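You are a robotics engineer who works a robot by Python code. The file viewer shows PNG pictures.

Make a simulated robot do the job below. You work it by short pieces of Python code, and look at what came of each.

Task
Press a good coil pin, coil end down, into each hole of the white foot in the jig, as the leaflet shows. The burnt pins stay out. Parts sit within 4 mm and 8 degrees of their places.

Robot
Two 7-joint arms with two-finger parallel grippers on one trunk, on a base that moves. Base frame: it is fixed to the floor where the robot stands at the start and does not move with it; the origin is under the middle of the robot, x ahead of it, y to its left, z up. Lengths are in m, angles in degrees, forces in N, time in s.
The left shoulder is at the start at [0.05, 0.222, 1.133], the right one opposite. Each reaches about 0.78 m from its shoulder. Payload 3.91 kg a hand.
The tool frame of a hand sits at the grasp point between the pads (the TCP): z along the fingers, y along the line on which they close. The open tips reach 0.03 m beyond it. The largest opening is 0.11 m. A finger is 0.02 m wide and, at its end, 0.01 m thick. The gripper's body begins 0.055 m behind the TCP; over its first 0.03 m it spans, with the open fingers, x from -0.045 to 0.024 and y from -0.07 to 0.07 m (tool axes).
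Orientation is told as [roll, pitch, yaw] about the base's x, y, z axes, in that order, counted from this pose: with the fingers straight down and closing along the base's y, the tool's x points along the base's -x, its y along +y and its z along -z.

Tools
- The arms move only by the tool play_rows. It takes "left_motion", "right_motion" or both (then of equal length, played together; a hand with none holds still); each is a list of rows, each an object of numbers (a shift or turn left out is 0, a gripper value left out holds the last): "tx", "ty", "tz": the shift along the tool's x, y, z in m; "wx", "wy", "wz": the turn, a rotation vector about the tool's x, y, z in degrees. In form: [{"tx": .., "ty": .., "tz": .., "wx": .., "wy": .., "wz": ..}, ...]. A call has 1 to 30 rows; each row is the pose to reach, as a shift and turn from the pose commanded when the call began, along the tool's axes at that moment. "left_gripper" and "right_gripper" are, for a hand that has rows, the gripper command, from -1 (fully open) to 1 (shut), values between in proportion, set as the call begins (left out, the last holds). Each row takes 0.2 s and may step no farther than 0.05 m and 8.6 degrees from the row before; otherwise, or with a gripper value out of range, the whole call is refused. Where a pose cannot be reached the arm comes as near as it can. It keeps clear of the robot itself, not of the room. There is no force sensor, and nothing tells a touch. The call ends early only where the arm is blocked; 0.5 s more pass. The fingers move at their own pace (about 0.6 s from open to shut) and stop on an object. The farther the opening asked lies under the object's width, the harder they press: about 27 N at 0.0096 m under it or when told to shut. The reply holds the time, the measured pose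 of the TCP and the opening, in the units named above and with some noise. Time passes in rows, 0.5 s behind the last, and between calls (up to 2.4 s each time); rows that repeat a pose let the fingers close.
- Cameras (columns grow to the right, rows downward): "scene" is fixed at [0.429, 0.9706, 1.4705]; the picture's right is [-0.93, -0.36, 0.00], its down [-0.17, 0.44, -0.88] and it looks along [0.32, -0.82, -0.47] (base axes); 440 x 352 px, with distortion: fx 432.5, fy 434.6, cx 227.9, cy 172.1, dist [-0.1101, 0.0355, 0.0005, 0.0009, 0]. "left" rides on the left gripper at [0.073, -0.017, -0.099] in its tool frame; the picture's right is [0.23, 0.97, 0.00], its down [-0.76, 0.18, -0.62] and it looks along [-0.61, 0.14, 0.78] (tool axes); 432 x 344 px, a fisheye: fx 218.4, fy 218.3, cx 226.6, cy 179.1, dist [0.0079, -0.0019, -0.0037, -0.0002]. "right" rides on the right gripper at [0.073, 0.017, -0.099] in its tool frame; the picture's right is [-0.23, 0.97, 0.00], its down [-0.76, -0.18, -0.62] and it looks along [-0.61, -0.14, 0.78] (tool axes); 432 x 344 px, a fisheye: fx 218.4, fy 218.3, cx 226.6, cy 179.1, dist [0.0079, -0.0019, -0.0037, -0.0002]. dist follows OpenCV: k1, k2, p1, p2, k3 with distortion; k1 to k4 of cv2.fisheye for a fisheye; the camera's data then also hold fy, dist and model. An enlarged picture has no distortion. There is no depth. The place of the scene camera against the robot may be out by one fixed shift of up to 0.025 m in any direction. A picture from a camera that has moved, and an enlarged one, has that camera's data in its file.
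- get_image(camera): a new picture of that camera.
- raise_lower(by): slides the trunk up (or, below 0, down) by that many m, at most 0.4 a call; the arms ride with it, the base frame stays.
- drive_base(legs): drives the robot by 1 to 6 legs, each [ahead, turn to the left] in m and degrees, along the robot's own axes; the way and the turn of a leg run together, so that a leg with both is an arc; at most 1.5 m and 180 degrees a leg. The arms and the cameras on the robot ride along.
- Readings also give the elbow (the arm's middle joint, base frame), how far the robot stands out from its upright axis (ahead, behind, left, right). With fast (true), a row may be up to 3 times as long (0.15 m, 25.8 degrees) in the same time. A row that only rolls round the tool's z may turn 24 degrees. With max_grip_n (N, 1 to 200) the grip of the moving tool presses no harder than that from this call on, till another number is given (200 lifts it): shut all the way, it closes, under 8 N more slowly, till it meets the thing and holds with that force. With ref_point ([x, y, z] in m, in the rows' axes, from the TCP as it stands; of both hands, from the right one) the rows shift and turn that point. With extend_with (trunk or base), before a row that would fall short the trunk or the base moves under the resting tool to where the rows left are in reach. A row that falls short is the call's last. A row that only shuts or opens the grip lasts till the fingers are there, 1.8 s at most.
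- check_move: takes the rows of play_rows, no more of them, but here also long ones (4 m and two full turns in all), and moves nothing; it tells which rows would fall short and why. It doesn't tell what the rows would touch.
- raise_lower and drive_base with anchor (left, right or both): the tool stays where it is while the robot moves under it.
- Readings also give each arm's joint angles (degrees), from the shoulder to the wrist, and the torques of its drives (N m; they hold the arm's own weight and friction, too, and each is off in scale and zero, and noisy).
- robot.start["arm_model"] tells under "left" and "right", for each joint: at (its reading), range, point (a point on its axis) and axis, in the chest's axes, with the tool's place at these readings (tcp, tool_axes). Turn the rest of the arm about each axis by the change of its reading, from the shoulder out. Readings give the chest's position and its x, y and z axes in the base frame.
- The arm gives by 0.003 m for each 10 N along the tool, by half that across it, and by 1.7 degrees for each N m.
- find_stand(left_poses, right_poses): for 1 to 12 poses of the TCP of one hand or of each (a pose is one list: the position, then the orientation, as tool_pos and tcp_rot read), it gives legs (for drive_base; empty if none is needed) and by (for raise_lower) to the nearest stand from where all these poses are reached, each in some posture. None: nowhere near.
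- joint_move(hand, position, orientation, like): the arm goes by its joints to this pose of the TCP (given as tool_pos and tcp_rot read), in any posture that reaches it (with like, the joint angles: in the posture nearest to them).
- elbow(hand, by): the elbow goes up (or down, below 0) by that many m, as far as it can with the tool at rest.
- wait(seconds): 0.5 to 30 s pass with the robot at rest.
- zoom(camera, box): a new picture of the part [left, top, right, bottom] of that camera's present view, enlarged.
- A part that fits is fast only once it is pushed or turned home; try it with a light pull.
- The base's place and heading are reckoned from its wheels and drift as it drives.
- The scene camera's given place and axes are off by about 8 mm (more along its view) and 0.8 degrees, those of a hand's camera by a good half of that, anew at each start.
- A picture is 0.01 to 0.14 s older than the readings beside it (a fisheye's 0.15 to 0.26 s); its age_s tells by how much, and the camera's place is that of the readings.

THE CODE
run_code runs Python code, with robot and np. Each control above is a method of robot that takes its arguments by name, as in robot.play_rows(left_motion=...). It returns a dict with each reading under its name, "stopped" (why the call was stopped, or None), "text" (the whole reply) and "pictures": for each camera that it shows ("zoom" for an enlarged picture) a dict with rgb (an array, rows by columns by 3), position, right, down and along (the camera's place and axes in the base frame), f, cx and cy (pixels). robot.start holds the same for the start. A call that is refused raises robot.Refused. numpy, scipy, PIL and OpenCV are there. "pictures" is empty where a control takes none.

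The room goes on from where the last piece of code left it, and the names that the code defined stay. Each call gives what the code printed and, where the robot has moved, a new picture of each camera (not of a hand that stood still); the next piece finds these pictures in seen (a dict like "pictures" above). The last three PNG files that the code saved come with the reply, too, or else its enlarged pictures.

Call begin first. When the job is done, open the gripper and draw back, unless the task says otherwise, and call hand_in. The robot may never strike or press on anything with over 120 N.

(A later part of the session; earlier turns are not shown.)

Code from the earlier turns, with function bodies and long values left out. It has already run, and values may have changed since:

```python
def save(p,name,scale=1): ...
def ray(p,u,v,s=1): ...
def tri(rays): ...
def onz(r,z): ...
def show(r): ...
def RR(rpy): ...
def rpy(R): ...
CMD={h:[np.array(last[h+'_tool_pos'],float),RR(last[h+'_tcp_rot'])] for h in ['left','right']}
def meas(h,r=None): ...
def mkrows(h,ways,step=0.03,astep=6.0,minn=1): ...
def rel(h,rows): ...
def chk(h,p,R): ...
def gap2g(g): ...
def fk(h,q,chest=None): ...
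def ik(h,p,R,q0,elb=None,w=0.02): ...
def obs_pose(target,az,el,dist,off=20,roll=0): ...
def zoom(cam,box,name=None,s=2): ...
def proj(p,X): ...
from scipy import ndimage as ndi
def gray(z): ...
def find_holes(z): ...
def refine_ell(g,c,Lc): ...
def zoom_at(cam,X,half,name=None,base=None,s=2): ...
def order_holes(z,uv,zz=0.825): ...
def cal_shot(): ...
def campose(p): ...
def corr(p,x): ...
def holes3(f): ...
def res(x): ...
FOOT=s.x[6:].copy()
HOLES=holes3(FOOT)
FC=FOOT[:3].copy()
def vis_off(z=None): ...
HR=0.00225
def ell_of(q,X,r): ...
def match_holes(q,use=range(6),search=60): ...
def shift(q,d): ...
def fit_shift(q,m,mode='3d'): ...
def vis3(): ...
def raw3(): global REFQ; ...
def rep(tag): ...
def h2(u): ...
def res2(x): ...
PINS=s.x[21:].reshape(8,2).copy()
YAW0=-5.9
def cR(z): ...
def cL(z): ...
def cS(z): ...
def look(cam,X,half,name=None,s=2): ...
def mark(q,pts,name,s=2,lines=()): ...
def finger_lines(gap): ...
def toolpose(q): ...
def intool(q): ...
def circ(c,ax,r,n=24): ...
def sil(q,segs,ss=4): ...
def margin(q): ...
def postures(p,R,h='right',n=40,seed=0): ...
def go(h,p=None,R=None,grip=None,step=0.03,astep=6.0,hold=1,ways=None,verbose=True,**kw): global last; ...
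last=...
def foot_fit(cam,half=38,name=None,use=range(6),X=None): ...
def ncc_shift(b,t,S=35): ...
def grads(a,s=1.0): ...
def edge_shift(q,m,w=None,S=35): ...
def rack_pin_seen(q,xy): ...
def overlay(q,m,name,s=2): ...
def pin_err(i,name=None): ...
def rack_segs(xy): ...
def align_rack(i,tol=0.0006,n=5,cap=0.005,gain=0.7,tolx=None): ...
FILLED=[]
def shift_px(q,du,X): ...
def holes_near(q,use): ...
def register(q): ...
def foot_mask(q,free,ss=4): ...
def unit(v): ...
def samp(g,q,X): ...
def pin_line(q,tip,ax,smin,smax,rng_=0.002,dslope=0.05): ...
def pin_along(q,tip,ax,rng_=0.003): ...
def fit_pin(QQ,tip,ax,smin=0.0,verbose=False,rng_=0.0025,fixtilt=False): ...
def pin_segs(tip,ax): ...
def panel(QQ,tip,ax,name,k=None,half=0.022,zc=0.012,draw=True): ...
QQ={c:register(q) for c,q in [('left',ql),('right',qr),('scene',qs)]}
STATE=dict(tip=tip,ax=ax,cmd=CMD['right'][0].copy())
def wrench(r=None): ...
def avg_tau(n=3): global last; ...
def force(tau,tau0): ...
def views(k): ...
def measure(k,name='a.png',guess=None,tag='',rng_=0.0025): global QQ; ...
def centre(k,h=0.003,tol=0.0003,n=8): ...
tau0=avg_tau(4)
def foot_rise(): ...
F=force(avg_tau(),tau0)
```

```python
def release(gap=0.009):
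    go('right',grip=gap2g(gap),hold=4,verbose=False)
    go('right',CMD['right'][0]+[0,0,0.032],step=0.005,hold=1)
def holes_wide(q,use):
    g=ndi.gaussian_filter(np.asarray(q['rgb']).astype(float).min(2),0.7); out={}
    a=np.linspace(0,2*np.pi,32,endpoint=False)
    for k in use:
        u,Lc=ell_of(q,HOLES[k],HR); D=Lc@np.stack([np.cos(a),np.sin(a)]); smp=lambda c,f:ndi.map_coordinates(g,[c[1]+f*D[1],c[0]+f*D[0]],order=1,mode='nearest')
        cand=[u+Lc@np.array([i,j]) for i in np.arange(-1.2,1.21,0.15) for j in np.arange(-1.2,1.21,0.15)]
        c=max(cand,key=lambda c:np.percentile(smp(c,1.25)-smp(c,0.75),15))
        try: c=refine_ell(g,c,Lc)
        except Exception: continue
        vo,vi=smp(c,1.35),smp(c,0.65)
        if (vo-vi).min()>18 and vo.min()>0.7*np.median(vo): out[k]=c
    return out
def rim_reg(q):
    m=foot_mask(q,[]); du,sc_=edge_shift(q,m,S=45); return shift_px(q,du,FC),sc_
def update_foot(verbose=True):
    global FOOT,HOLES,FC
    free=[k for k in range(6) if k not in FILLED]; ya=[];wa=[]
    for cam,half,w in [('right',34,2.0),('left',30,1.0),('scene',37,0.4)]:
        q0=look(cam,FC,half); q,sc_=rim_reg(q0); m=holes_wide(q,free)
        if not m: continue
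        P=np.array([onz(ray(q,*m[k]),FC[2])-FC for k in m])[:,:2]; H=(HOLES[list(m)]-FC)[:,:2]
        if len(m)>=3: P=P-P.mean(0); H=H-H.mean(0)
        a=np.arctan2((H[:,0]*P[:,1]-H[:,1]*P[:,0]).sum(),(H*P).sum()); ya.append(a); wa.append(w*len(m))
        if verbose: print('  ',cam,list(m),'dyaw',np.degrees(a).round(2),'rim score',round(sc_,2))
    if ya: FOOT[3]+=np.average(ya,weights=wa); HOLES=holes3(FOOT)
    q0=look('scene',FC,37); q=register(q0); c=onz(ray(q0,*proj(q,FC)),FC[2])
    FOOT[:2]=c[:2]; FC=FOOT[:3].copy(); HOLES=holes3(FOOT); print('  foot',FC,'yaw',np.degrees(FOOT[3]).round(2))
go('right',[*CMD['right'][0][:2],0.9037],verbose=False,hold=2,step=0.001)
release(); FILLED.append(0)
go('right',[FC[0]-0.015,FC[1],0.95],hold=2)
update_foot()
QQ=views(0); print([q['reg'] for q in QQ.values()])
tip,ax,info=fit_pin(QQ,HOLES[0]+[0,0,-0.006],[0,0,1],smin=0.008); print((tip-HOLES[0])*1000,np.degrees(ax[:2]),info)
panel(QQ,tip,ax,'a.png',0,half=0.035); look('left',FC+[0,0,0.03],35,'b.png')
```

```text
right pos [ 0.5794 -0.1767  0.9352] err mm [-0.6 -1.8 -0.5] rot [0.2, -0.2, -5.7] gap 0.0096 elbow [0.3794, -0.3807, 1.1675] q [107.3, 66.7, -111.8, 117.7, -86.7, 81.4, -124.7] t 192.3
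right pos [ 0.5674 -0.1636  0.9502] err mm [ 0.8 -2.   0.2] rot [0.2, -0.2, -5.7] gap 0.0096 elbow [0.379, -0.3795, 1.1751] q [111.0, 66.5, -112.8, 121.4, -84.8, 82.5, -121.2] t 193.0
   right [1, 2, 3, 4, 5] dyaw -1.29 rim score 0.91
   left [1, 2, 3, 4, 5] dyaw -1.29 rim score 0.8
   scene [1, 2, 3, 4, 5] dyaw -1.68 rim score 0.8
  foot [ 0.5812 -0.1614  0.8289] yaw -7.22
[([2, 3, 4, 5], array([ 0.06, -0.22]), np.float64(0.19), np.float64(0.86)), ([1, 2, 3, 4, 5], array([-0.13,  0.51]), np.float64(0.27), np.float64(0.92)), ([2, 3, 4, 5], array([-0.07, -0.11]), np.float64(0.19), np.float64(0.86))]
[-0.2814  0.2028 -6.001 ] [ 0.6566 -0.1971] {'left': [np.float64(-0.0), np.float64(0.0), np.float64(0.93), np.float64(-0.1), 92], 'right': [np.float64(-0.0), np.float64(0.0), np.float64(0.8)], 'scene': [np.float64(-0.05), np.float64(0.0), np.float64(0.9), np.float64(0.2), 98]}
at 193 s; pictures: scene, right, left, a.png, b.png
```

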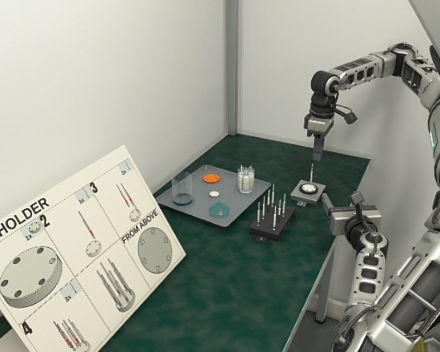

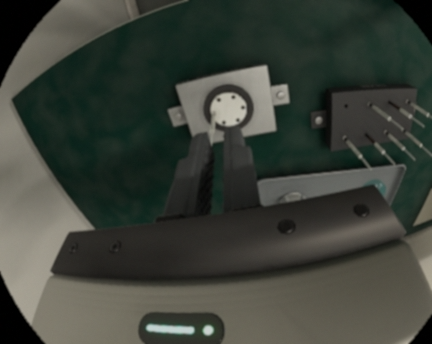

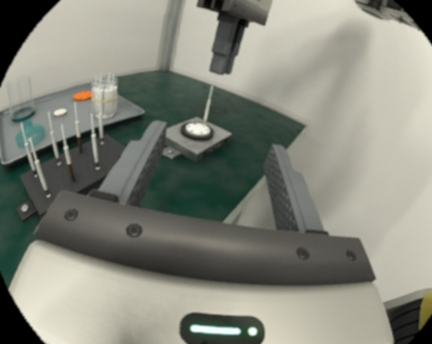

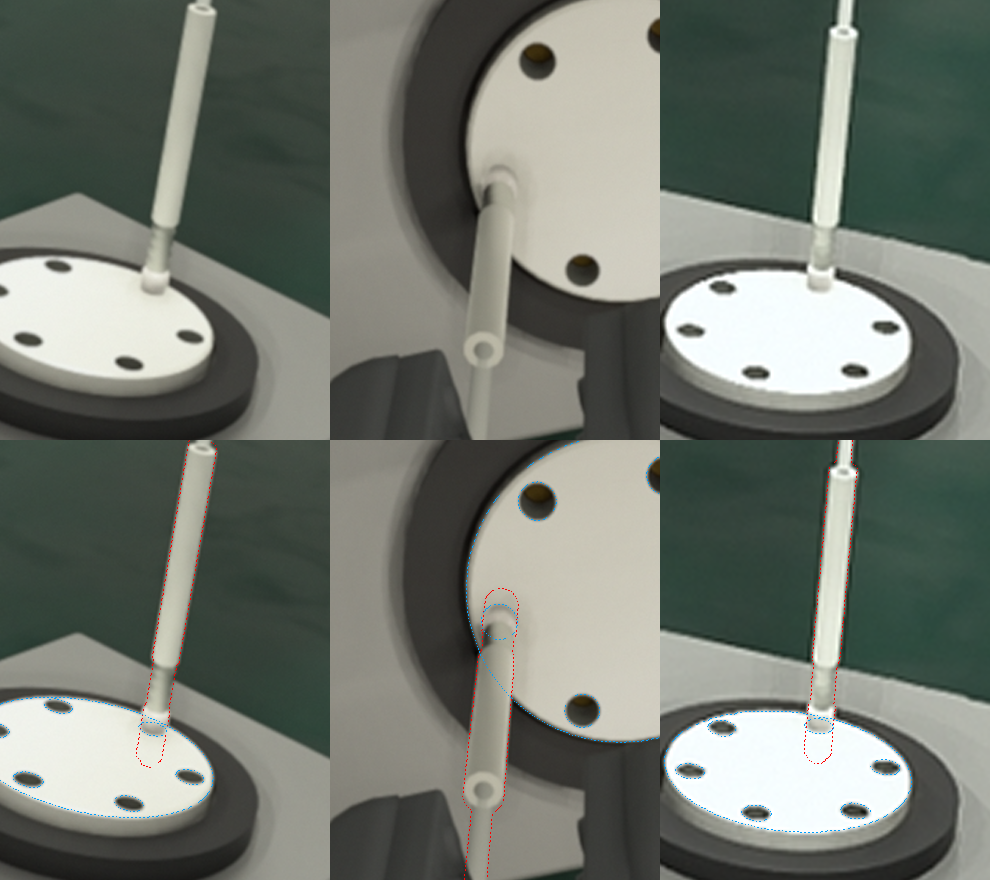

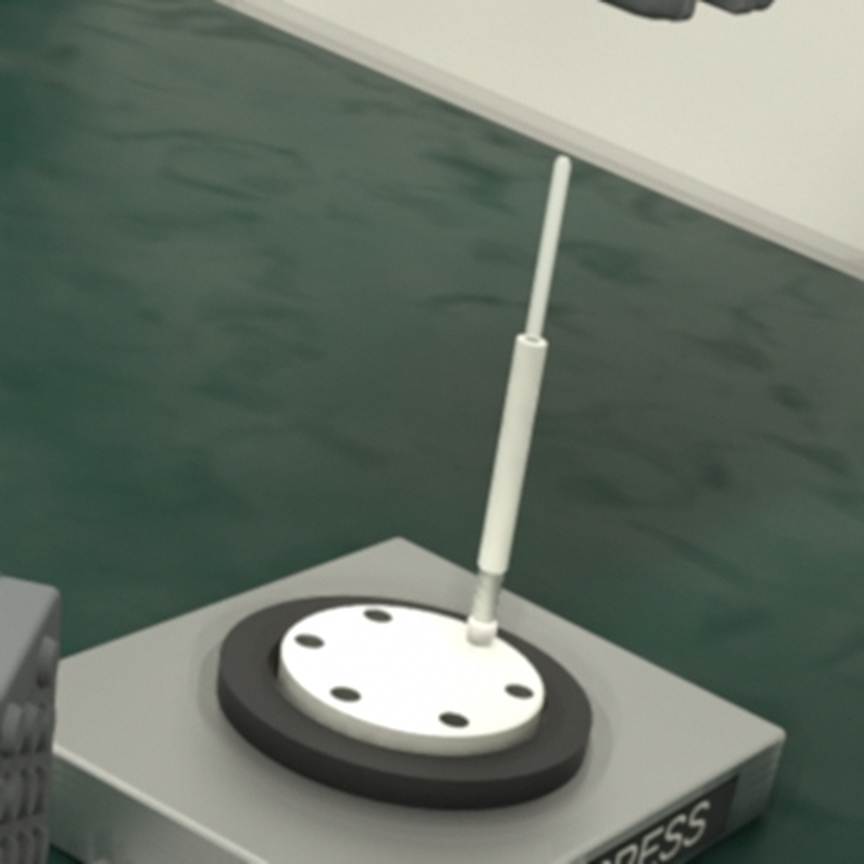

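```python
ROFF=np.array([0.001,0.0032])
def approach(i,xoff=0.0):
    assert i not in (2,5)
    R=RR([0,0,YAW0]); z=max(CMD['right'][0][2],0.955)
    go('right',ways=[(np.array([*CMD['right'][0][:2],z]),CMD['right'][1]),(np.array([*(PINS[i]+ROFF),0.955]),R),(np.array([*(PINS[i]+ROFF),0.930]),R)],grip=gap2g(0.012),hold=2,step=0.02,astep=8)
    if not align_rack(i,0.0012,4,0.006): return False
    go('right',[*CMD['right'][0][:2],0.8995],step=0.006,hold=2)
    return align_rack(i,0.0004,10,0.003)
def grip_lift(i):
    go('right',grip=gap2g(0.005),hold=2,verbose=False); go('right',grip=1,hold=4)
    go('right',CMD['right'][0]+[0,0,0.012],step=0.002,hold=0,verbose=False)
    go('right',CMD['right'][0]+[0,0,0.02],step=0.005,hold=2)
ok=approach(1); print(ok)
look('left',[*PINS[1],0.865],40,'b.png')
if ok:
    grip_lift(1); look('left',[*PINS[1],0.865],40,'c.png')
```

```text
right pos [0.6191 0.009  0.9311] err mm [ 1.4 -1.5  1.1] rot [0.2, -0.2, -5.8] gap 0.0115 elbow [0.5093, -0.2532, 1.1872] q [103.8, 30.5, -108.9, 104.4, -81.3, 75.5, -103.2] t 195.9
  pin - tool axis (tool x,y), mm [-0.68  0.36] score 0.9 [0.6191 0.009  0.9311]
right pos [0.6183 0.0106 0.9003] err mm [0.6 0.1 0.8] rot [0.2, -0.2, -5.8] gap 0.0115 elbow [0.513, -0.2488, 1.1741] q [100.4, 29.9, -110.7, 103.9, -84.8, 72.7, -102.4] t 197.6
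  pin - tool axis (tool x,y), mm [-0.68  0.14] score 0.91 [0.6183 0.0106 0.9003]
True
right pos [0.6183 0.0107 0.9004] err mm [0.6 0.2 0.9] rot [0.2, -0.2, -5.8] gap 0.001 elbow [0.513, -0.2488, 1.1741] q [100.4, 29.8, -110.7, 103.9, -84.8, 72.7, -102.4] t 200.0
right pos [0.618  0.0089 0.9336] err mm [ 0.3 -1.6  2.1] rot [0.2, -0.2, -5.8] gap 0.001 elbow [0.5078, -0.2491, 1.1892] q [103.5, 30.7, -108.2, 104.5, -81.5, 76.2, -103.1] t 202.9
at 203 s; pictures: scene, right, a.png, b.png, c.png
```

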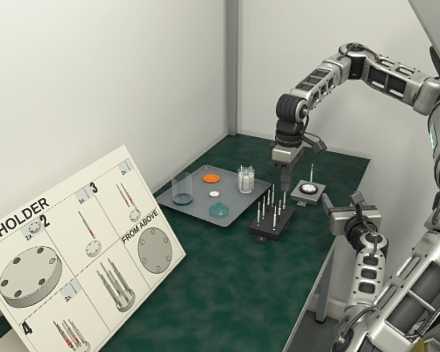

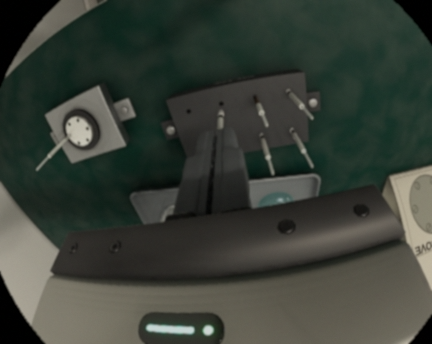

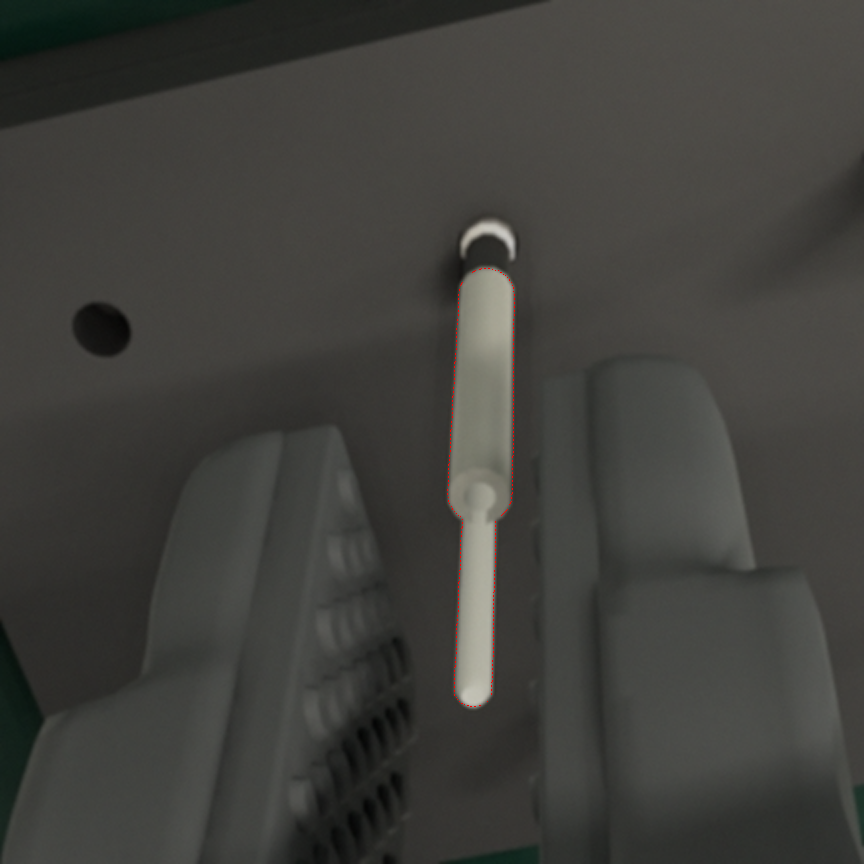

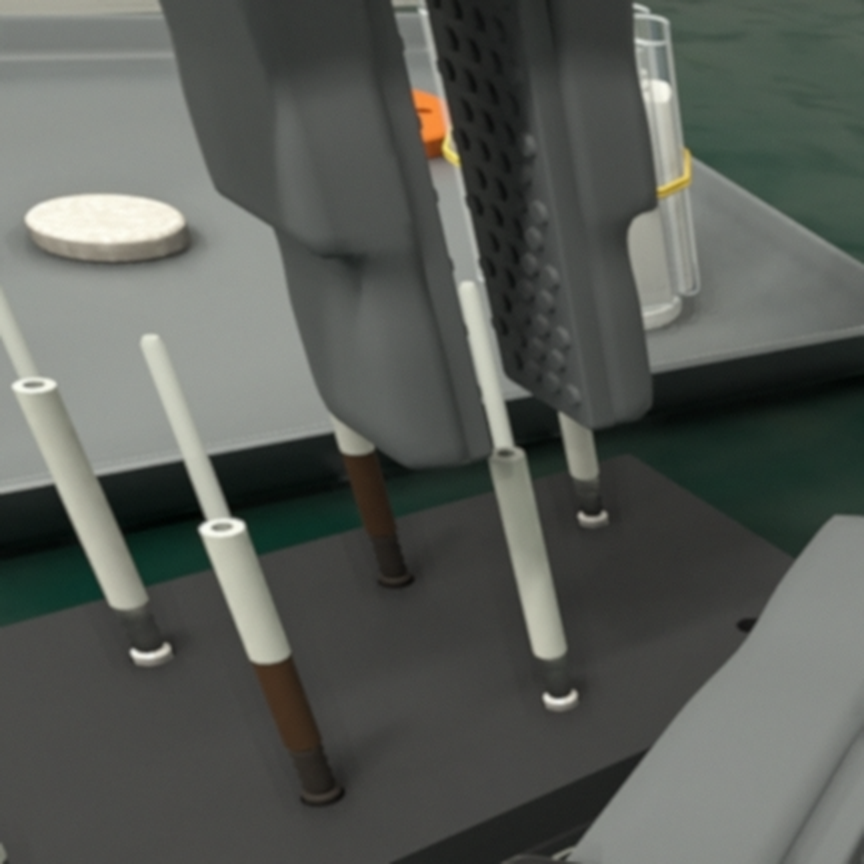

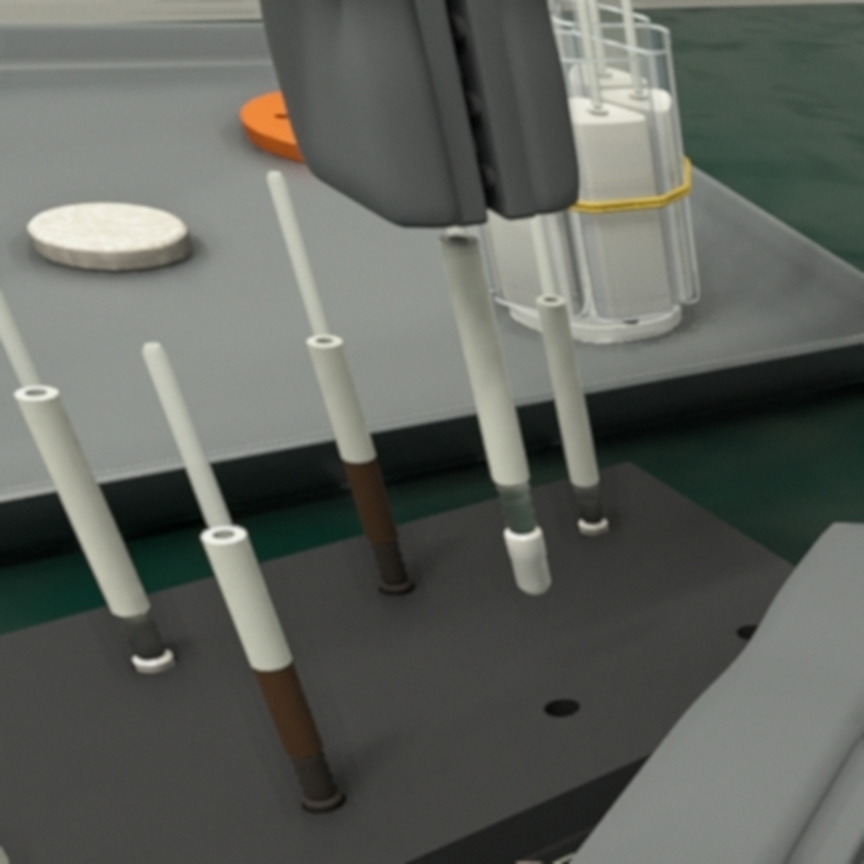

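```python
JOFF=np.array([0.001,0.0017])
def carry(k,yaw,intool=(-0.001,-0.0004)):
    R=RR([0,0,yaw]); xy=HOLES[k][:2]+JOFF-(R@[*intool,0])[:2]
    go('right',[*CMD['right'][0][:2],0.997],step=0.015,hold=0,verbose=False)
    go('right',[*xy,0.997],R,step=0.02,astep=7,hold=1)
    go('right',[*xy,0.936],step=0.008,hold=2)
    STATE.update(tip=HOLES[k]+[0,0,0.0245],ax=np.array([0,0,1.]),cmd=CMD['right'][0].copy())
    e=measure(k,None,rng_=0.0035); panel(QQ,STATE['tip'],STATE['ax'],'a.png',k,half=0.035,zc=0.022); return e
carry(1,10)
save(QQ['right'],'b.png',2); look('left',FC+[0,0,0.04],35,'c.png')
```

```text
right pos [ 0.5935 -0.1693  0.9995] err mm [-0.1 -0.4  2.5] rot [0.1, -0.1, 10.0] gap 0.001 elbow [0.3845, -0.3758, 1.1837] q [111.9, 63.9, -105.5, 113.8, -79.6, 90.0, -141.3] t 206.9
right pos [ 0.5952 -0.1702  0.9376] err mm [ 1.6 -1.3  1.6] rot [0.0, -0.1, 9.9] gap 0.001 elbow [0.3932, -0.3735, 1.167] q [105.3, 63.8, -109.8, 114.6, -86.4, 81.7, -140.4] t 208.9
 tip-hole mm [-0.68  0.27 25.04] tilt [0.08 0.1 ] res 0.45 sc [0.89, 0.58, 0.89] intool [-1.3 -0.2 83.1] cmd [ 593.6 -168.9  936. ] holes [4, 5, 4]
at 209 s; pictures: scene, right, a.png, b.png, c.png
```

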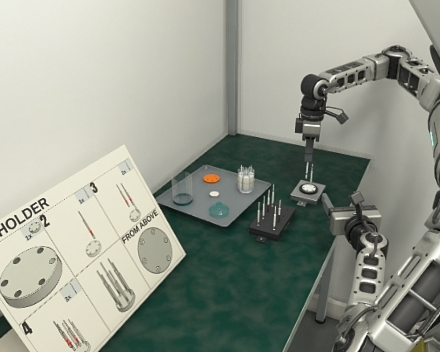

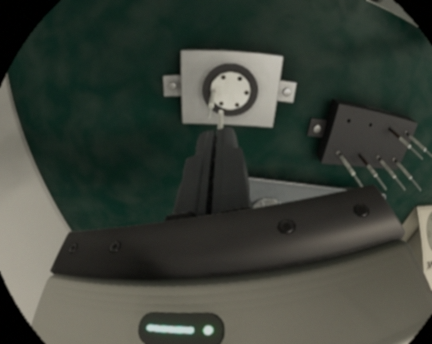

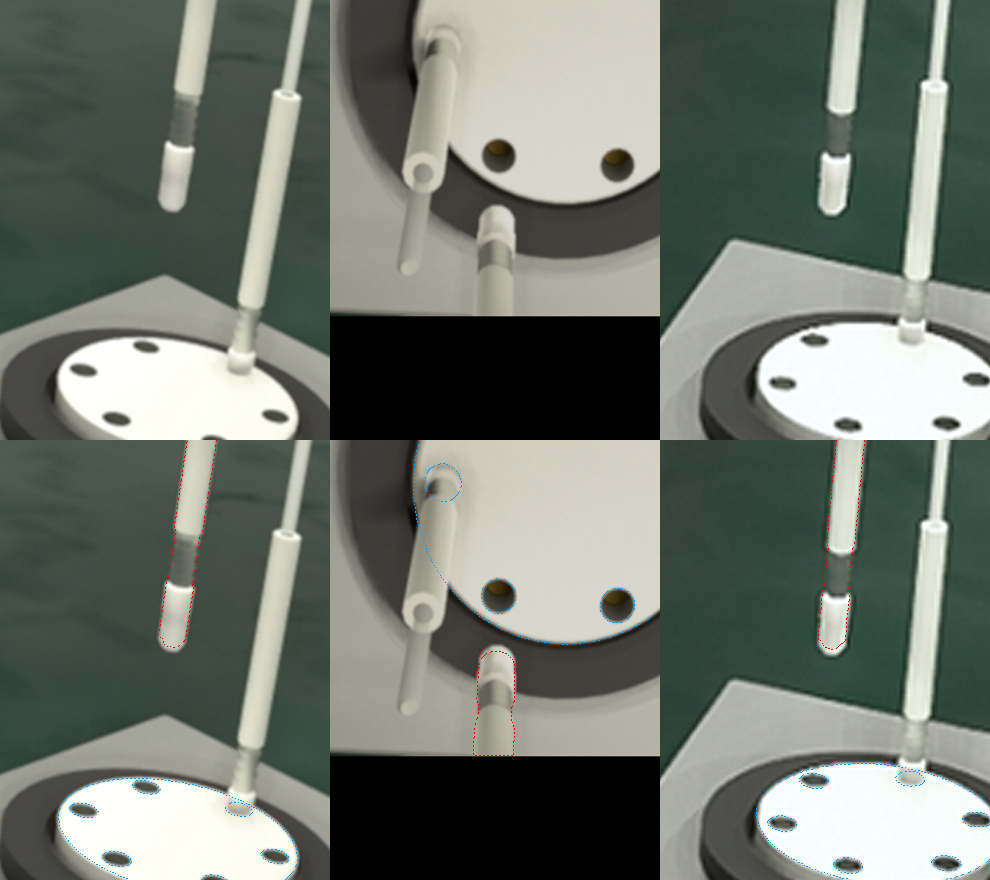

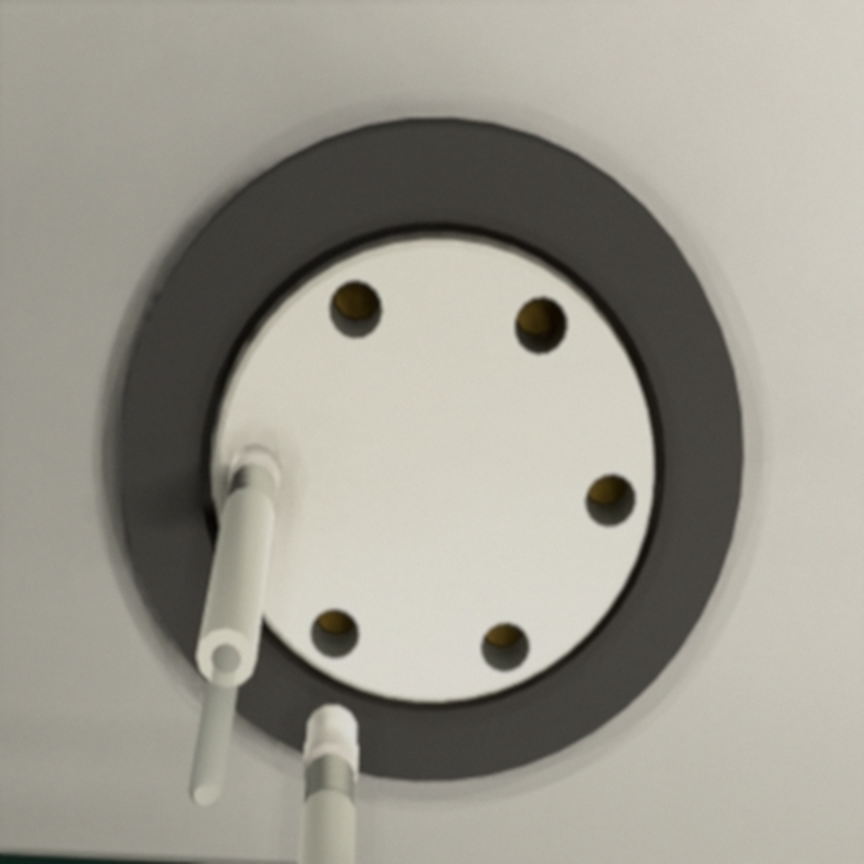

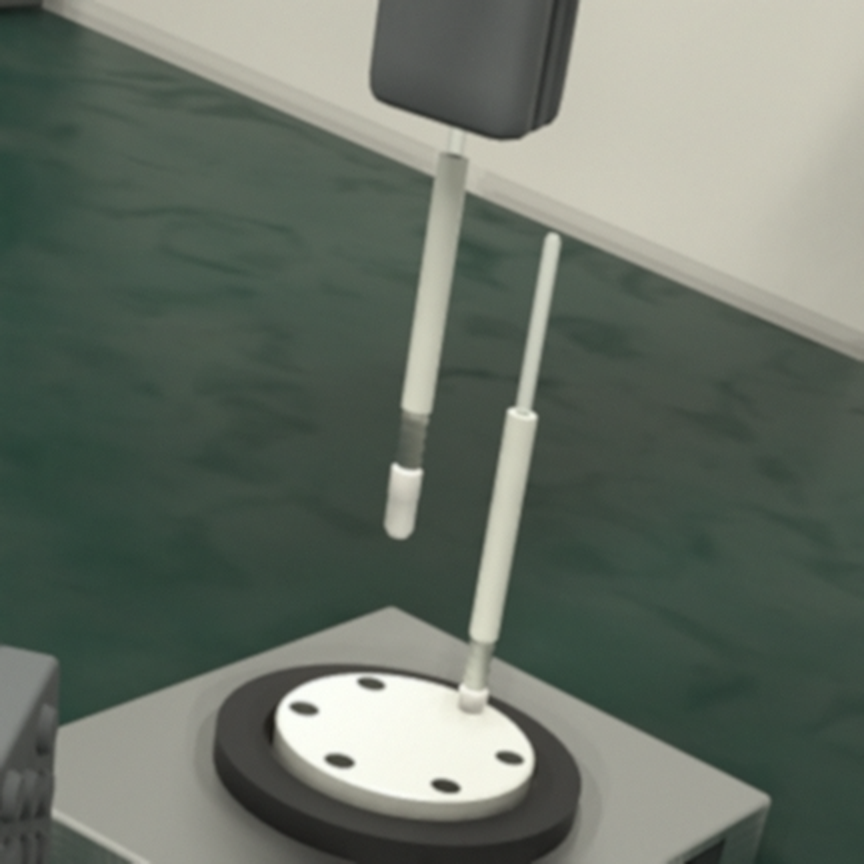

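```python
def views(k):
    return {'left':register(look('left',HOLES[k]+[0,0,0.024],30)),'right':register(look('right',(FC+HOLES[k])/2+[0,0,0.012],36)),'scene':register(look('scene',HOLES[k]+[0,0,0.022],37))}
def descend(k,hs=(0.014,0.009,0.006,0.0037,0.0016)):
    offs=[STATE['tip']-STATE['cmd']]
    for h in hs:
        o=np.mean(offs[-4:],0); o[2]=offs[-1][2]
        go('right',HOLES[k]+[0,0,h]-o,verbose=False,hold=2,step=0.003 if h>0.005 else 0.001)
        e=measure(k); offs.append(STATE['tip']-STATE['cmd'])
        if STATE['res']>0.6 or np.linalg.norm(e[:2])>0.002: print('doubtful'); return False
    STATE['off']=np.mean(offs[-4:],0); STATE['offs']=offs
    return True
ok=descend(1); print(ok)
look('left',FC+[0,0,0.045],35,'b.png'); look('right',HOLES[1]+[0,0,0.04],45,'c.png')
```

```text
tip-hole mm [-0.37 -0.07 13.64] tilt [ 0.17 -0.02] res 0.1 sc [0.92, 0.69, 0.9] intool [-1.2 -0.2 83.5] cmd [ 594.3 -169.2  925. ] holes [4, 5, 4]
 tip-hole mm [0.67 0.15 9.12] tilt [ 0.16 -0.08] res 0.1 sc [0.91, 0.74, 0.87] intool [-1.1 -0.1 83.2] cmd [ 594.4 -169.2  920.3] holes [4, 5, 4]
 tip-hole mm [-0.31 -0.09  6.07] tilt [0.05 0.13] res 0.1 sc [0.9, 0.75, 0.86] intool [-1.3 -0.2 84.1] cmd [ 594.2 -169.2  917.2] holes [4, 4, 4]
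 tip-hole mm [0.57 0.23 4.07] tilt [0.07 0.07] res 0.1 sc [0.89, 0.76, 0.86] intool [-0.9 -0.2 82.9] cmd [ 594.3 -169.2  914.8] holes [4, 4, 4]
 tip-hole mm [-0.01  0.05  2.  ] tilt [0.26 0.16] res 0.1 sc [0.9, 0.76, 0.86] intool [-0.9 -0.2 83.4] cmd [ 594.2 -169.2  912.4] holes [4, 4, 4]
True
at 214 s; pictures: scene, right, a.png, b.png, c.png
```

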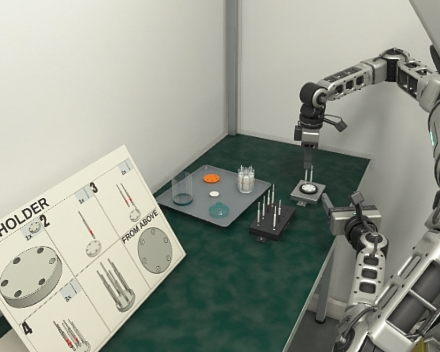

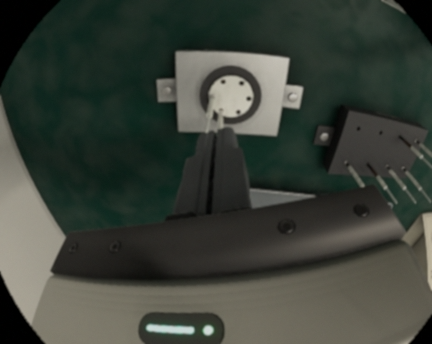

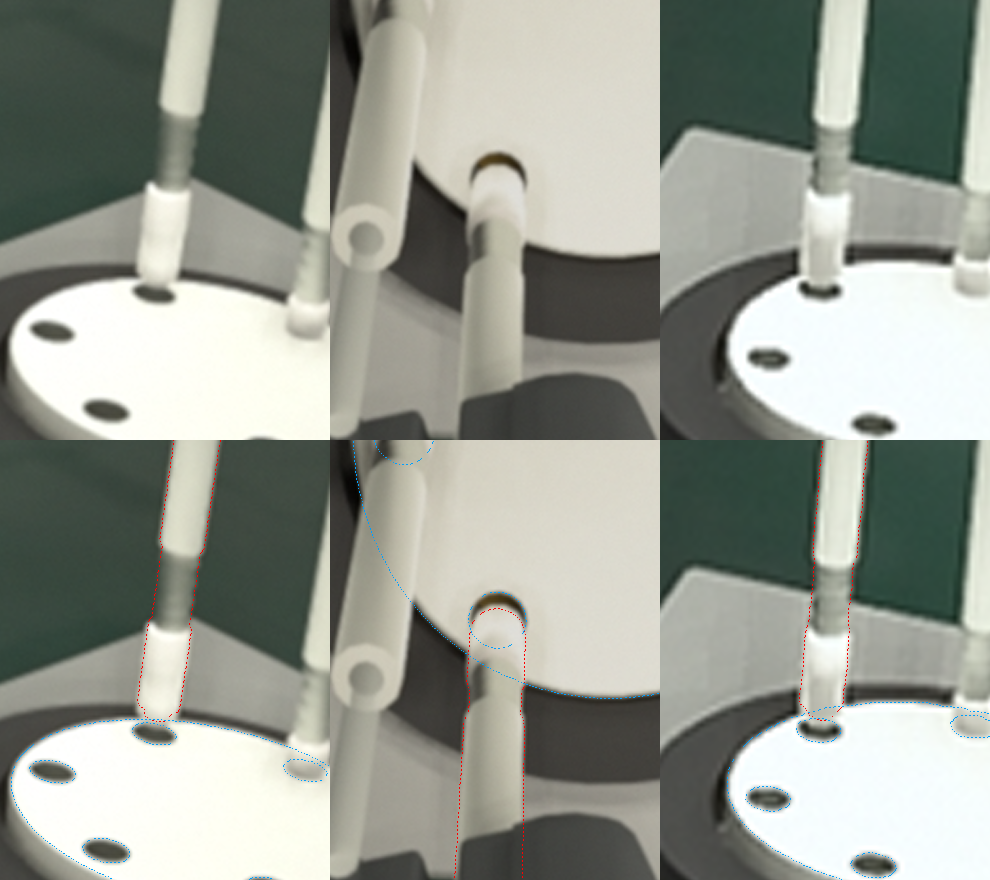

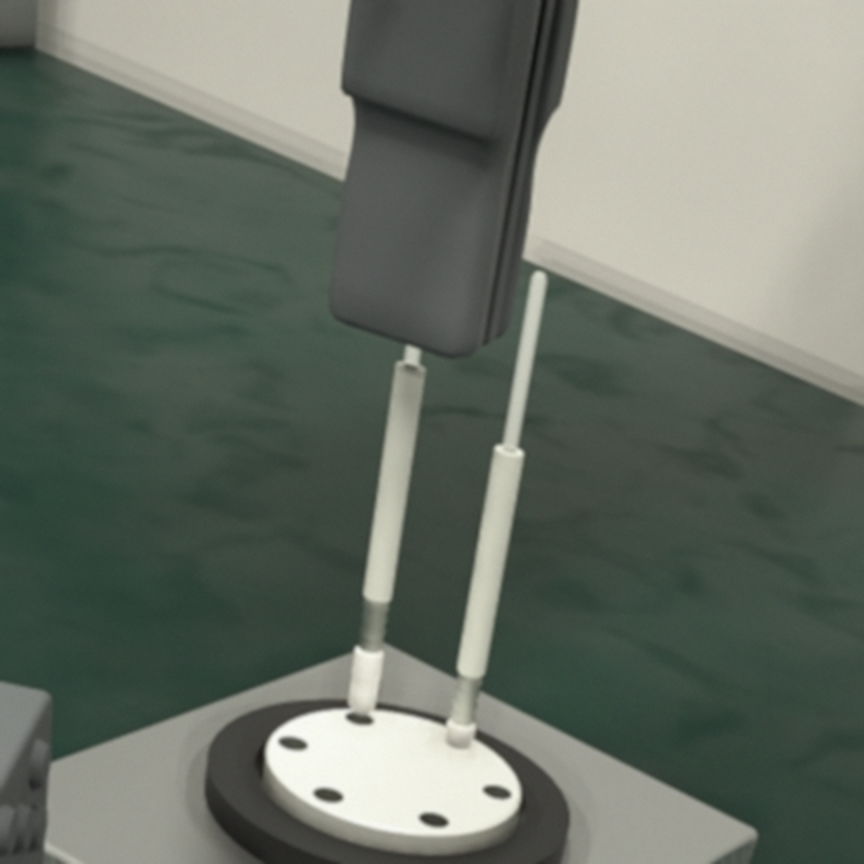

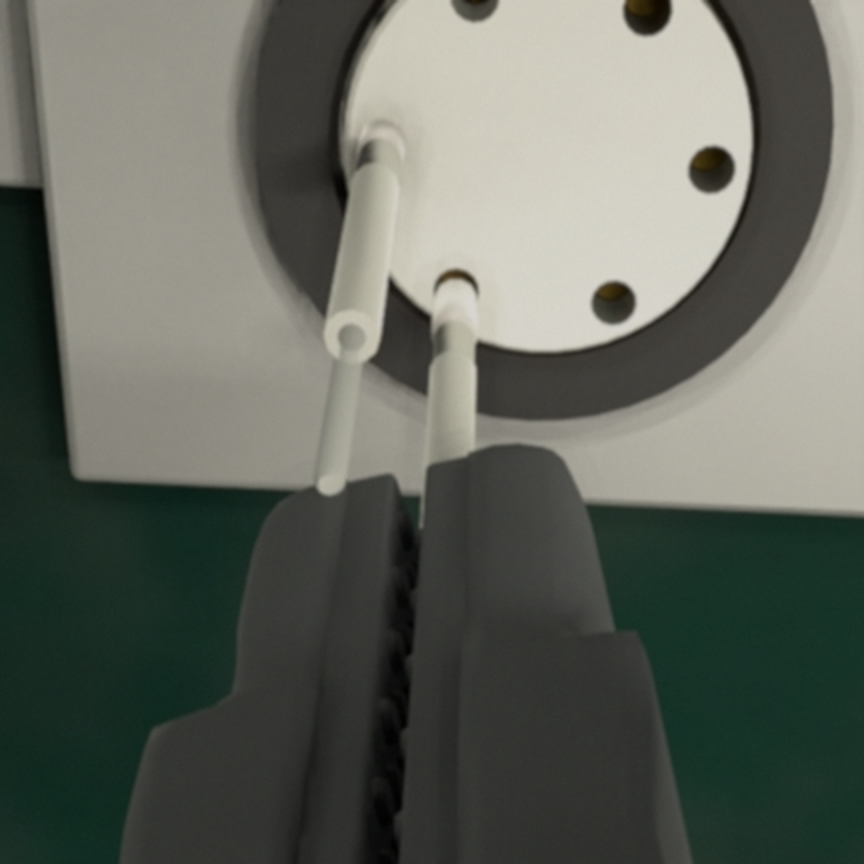

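```python
def press(k,fmax=13):
    global tau0
    tau0=avg_tau(4); zfree=CMD['right'][0][2]-(STATE['tip'][2]-HOLES[k][2])   # command height at which the tip is level with the foot
    STATE['zfree']=zfree
    for i in range(16):
        dz=0.0022 if i==0 else 0.0015
        go('right',CMD['right'][0]+[0,0,-dz],verbose=False,hold=2,step=0.0008)
        g=STATE['tip']+[0,0,-0.001]; g[2]=max(g[2],HOLES[k][2]-0.006)
        e=measure(k,None,guess=g,rng_=0.0015); F=force(avg_tau(),tau0); over=(zfree+e[2]-CMD['right'][0][2])*1000
        print('      F',F.round(1),'give mm',round(over,1))
        if e[2]>-0.0052 and (-F[2]>10 or over>5.5): print('JAM?'); panel(QQ,STATE['tip'],STATE['ax'],'a.png',k,zc=0.008); return False
        if e[2]<=-0.0052 and (-F[2]>fmax or over>7.5): break
    go('right',[*CMD['right'][0][:2],zfree+e[2]-0.0015],verbose=False,hold=2,step=0.0012)
    e=measure(k,'a.png',guess=STATE['tip'],rng_=0.0015); F=force(avg_tau(),tau0); print('      eased, F',F.round(1))
    return True
ok=press(1); print(ok)
look('left',FC+[0,0,0.035],35,'b.png')
```

```text
tip-hole mm [0.02 0.04 0.1 ] tilt [0.2  0.18] res 0.05 sc [0.9, 0.79, 0.85] intool [-0.8 -0.2 83.3] cmd [ 594.2 -169.2  910.2] holes [4, 4, 4]
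      F [ 0.2  0.1 -2.1] give mm 0.3
 tip-hole mm [-0.03  0.06 -0.58] tilt [0.29 0.09] res 0.05 sc [0.9, 0.78, 0.85] intool [-0.6 -0.  82.6] cmd [ 594.2 -169.2  908.7] holes [4, 4, 4]
      F [ 0.3  0.4 -3.9] give mm 1.1
 tip-hole mm [-0.02  0.04 -1.6 ] tilt [0.26 0.21] res 0.05 sc [0.9, 0.81, 0.85] intool [-1.  -0.2 84.2] cmd [ 594.2 -169.2  907.2] holes [4, 4, 4]
      F [ 0.3  0.1 -4.4] give mm 1.6
 tip-hole mm [-0.02  0.06 -1.99] tilt [-0.    0.34] res 0.1 sc [0.9, 0.82, 0.85] intool [-0.7 -0.2 83.2] cmd [ 594.2 -169.2  905.7] holes [4, 4, 4]
      F [-1.  -0.6 -5. ] give mm 2.7
 tip-hole mm [ 0.07  0.04 -3.88] tilt [0.06 0.41] res 0.1 sc [0.9, 0.84, 0.85] intool [-0.8 -0.3 83.4] cmd [ 594.2 -169.2  904.2] holes [4, 4, 4]
      F [ 0.6  0.1 -4.8] give mm 2.3
 tip-hole mm [ 0.05  0.05 -5.7 ] tilt [0.02 0.15] res 0.2 sc [0.91, 0.87, 0.83] intool [-0.9 -0.2 83.8] cmd [ 594.2 -169.2  902.7] holes [4, 4, 4]
      F [-1.  -0.9 -4.8] give mm 2.0
 tip-hole mm [-0.01  0.09 -6.18] tilt [0.38 0.33] res 0.2 sc [0.91, 0.88, 0.83] intool [-0.4 -0.3 83.4] cmd [ 594.2 -169.2  901.2] holes [4, 4, 4]
      F [ 1.1  0.4 -7.7] give mm 3.0
 tip-hole mm [ 0.01  0.03 -6.2 ] tilt [0.23 0.52] res 0.2 sc [0.92, 0.89, 0.83] intool [-0.3 -0.3 82.8] cmd [ 594.2 -169.2  899.7] holes [4, 4, 4]
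      F [  0.4   0.5 -10.7] give mm 4.5
 tip-hole mm [ 0.01  0.07 -6.21] tilt [0.23 0.44] res 0.25 sc [0.92, 0.88, 0.83] intool [-0.3 -0.3 82.7] cmd [ 594.2 -169.2  898.2] holes [4, 4, 4]
      F [  1.2   1.1 -12.8] give mm 6.0
 tip-hole mm [ 0.02 -0.   -6.37] tilt [0.56 0.63] res 0.3 sc [0.92, 0.87, 0.82] intool [ 0.1 -0.4 83.2] cmd [ 594.2 -169.2  896.7] holes [4, 4, 4]
      F [  0.9   1.1 -16.3] give mm 7.3
 tip-hole mm [-0.06  0.13 -6.3 ] tilt [0.87 0.23] res 0.25 sc [0.93, 0.88, 0.83] intool [ 0.4 -0.1 82.5] cmd [ 594.2 -169.2  902.5] holes [4, 4, 4]
      eased, F [-1.  -0.9 -4. ]
True
at 238 s; pictures: scene, right, a.png, b.png
```

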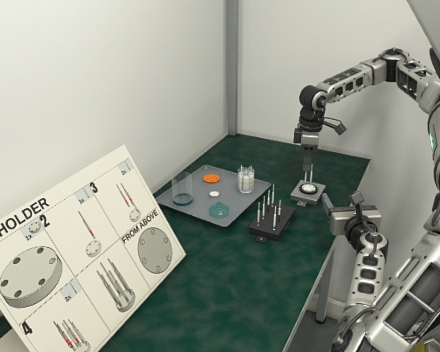

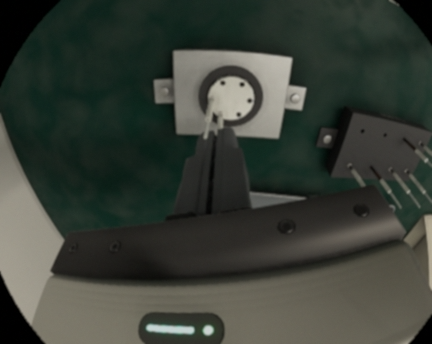

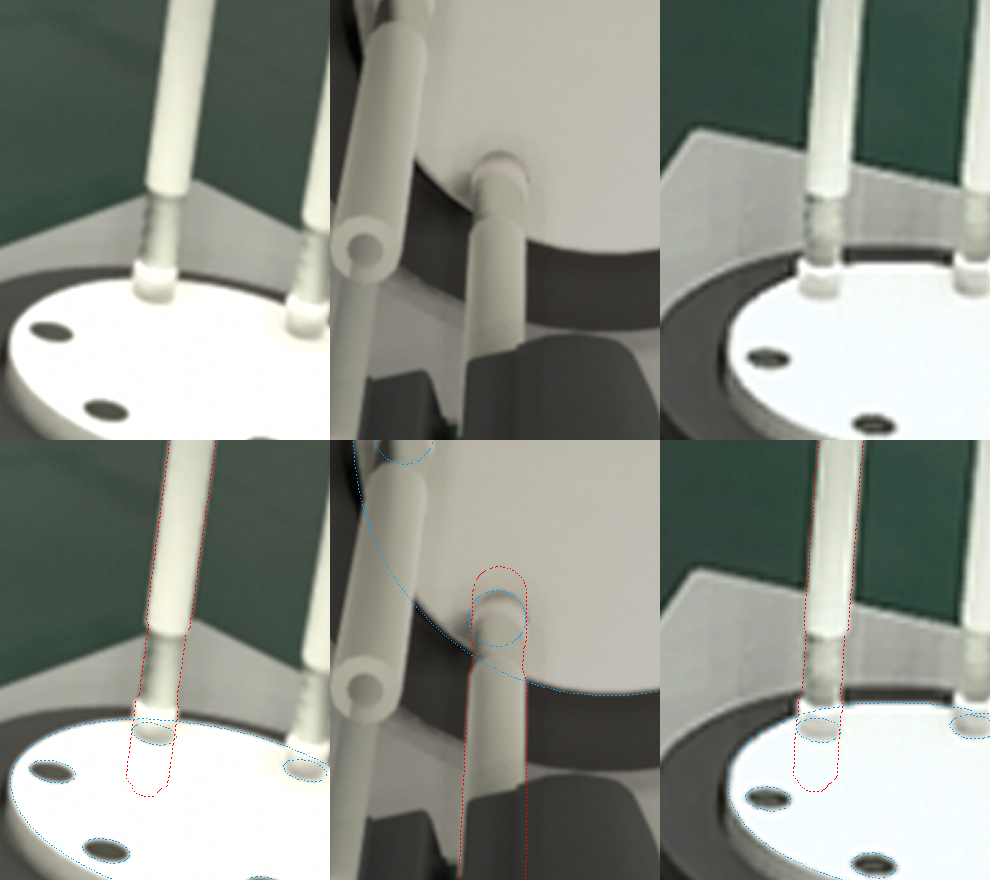

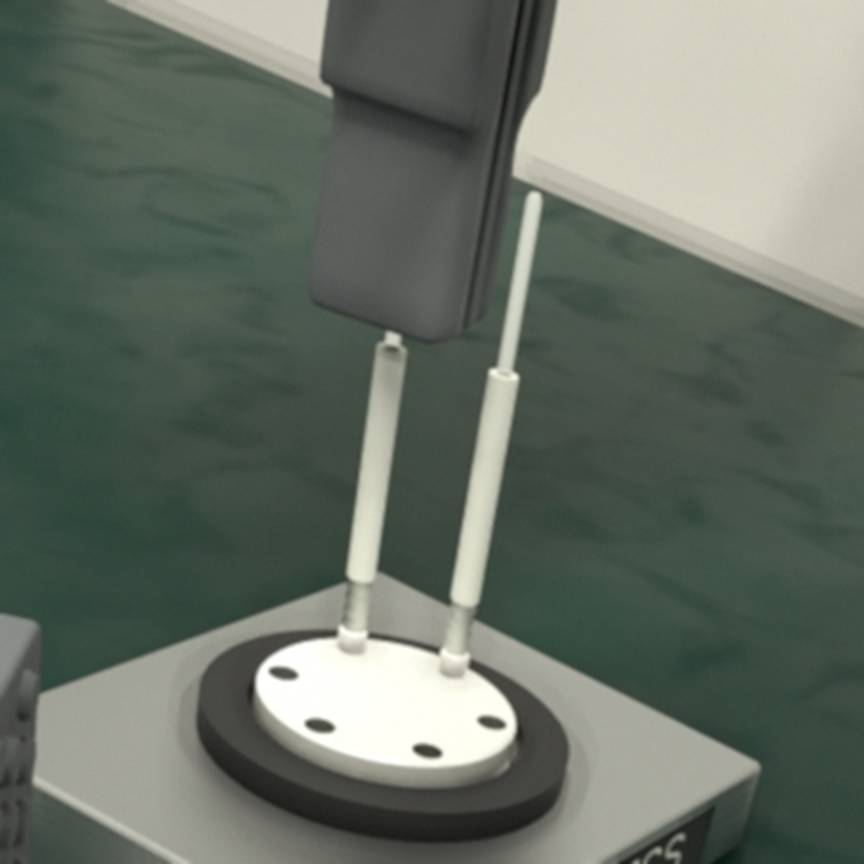

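```python
def pull_release(k):
    z0=STATE['zfree']+(STATE['tip'][2]-HOLES[k][2]); r0=foot_rise()
    go('right',[*CMD['right'][0][:2],z0+0.002],verbose=False,hold=2,step=0.001)
    e=measure(k,None,guess=STATE['tip'],rng_=0.0015,tag='pull'); print('   foot rise mm',round(foot_rise()-r0,2))
    go('right',[*CMD['right'][0][:2],z0-0.003],verbose=False,hold=2,step=0.001)
    go('right',[*CMD['right'][0][:2],z0-0.001],verbose=False,hold=2,step=0.001)
    e=measure(k,None,guess=STATE['tip'],rng_=0.0015,tag='down'); print('   foot rise mm',round(foot_rise()-r0,2))
    release(0.008); FILLED.append(k)
def survey(yaw=None):
    go('right',[*CMD['right'][0][:2],0.95],hold=0,verbose=False)
    R=CMD['right'][1] if yaw is None else RR([0,0,yaw])
    go('right',FC+R[:,0]*0.02+[0,0,0.95-FC[2]],R,hold=2,astep=8,verbose=False)
    update_foot()
    Q={'left':register(look('left',FC+[0,0,0.03],33,'b.png')),'right':register(look('right',FC+[0,0,0.02],40,'c.png')),'scene':register(look('scene',FC+[0,0,0.025],37))}
    print([q['reg'] for q in Q.values()])
    for k in FILLED:
        tip,ax,info=fit_pin(Q,HOLES[k]+[0,0,-0.0061],[0,0,1],smin=0.008,rng_=0.001); print('  pin',k,((tip-HOLES[k])*1000).round(2),'tilt',np.degrees(ax[:2]).round(2),[float(v[2]) for v in info.values()])
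    return Q
pull_release(1); Q=survey()
```

```text
pull tip-hole mm [-0.38 -0.3  -5.69] tilt [0.79 0.29] res 0.2 sc [0.91, 0.89, 0.85] intool [-0.  -0.2 83.9] cmd [ 594.2 -169.2  906.1] holes [2, 4, 1]
   foot rise mm 0.88
down tip-hole mm [-0.41 -0.34 -5.97] tilt [0.87 0.36] res 0.15 sc [0.91, 0.93, 0.84] intool [-0.1 -0.3 83.8] cmd [ 594.2 -169.2  903.1] holes [4, 4, 4]
   foot rise mm -0.29
right pos [ 0.5952 -0.1705  0.9354] err mm [ 1.  -1.3  0.3] rot [0.0, -0.2, 9.9] gap 0.0074 elbow [0.395, -0.3729, 1.1667] q [107.9, 63.5, -111.9, 114.4, -85.3, 81.4, -140.8] t 244.7
   right [3, 4, 5] dyaw -1.16 rim score 0.72
   left [2, 3, 4, 5] dyaw -0.98 rim score 0.72
   scene [2, 3, 4, 5] dyaw -1.6 rim score 0.79
  foot [ 0.5812 -0.1613  0.8289] yaw -8.38
[([2, 3, 4, 5], array([-0.01, -0.34]), np.float64(0.38), np.float64(0.78)), ([3, 4, 5], array([0.01, 0.53]), np.float64(0.19), np.float64(0.74)), ([2, 3, 4, 5], array([-0.01, -0.13]), np.float64(0.11), np.float64(0.84))]
  pin 0 [ 0.5  -1.91 -6.39] tilt [-0.61  3.07] [0.88, 0.59, 0.9]
  pin 1 [-0.07  0.01 -5.88] tilt [0.92 0.26] [0.88, 0.74, 0.87]
at 246 s; pictures: scene, right, left, b.png, c.png
```

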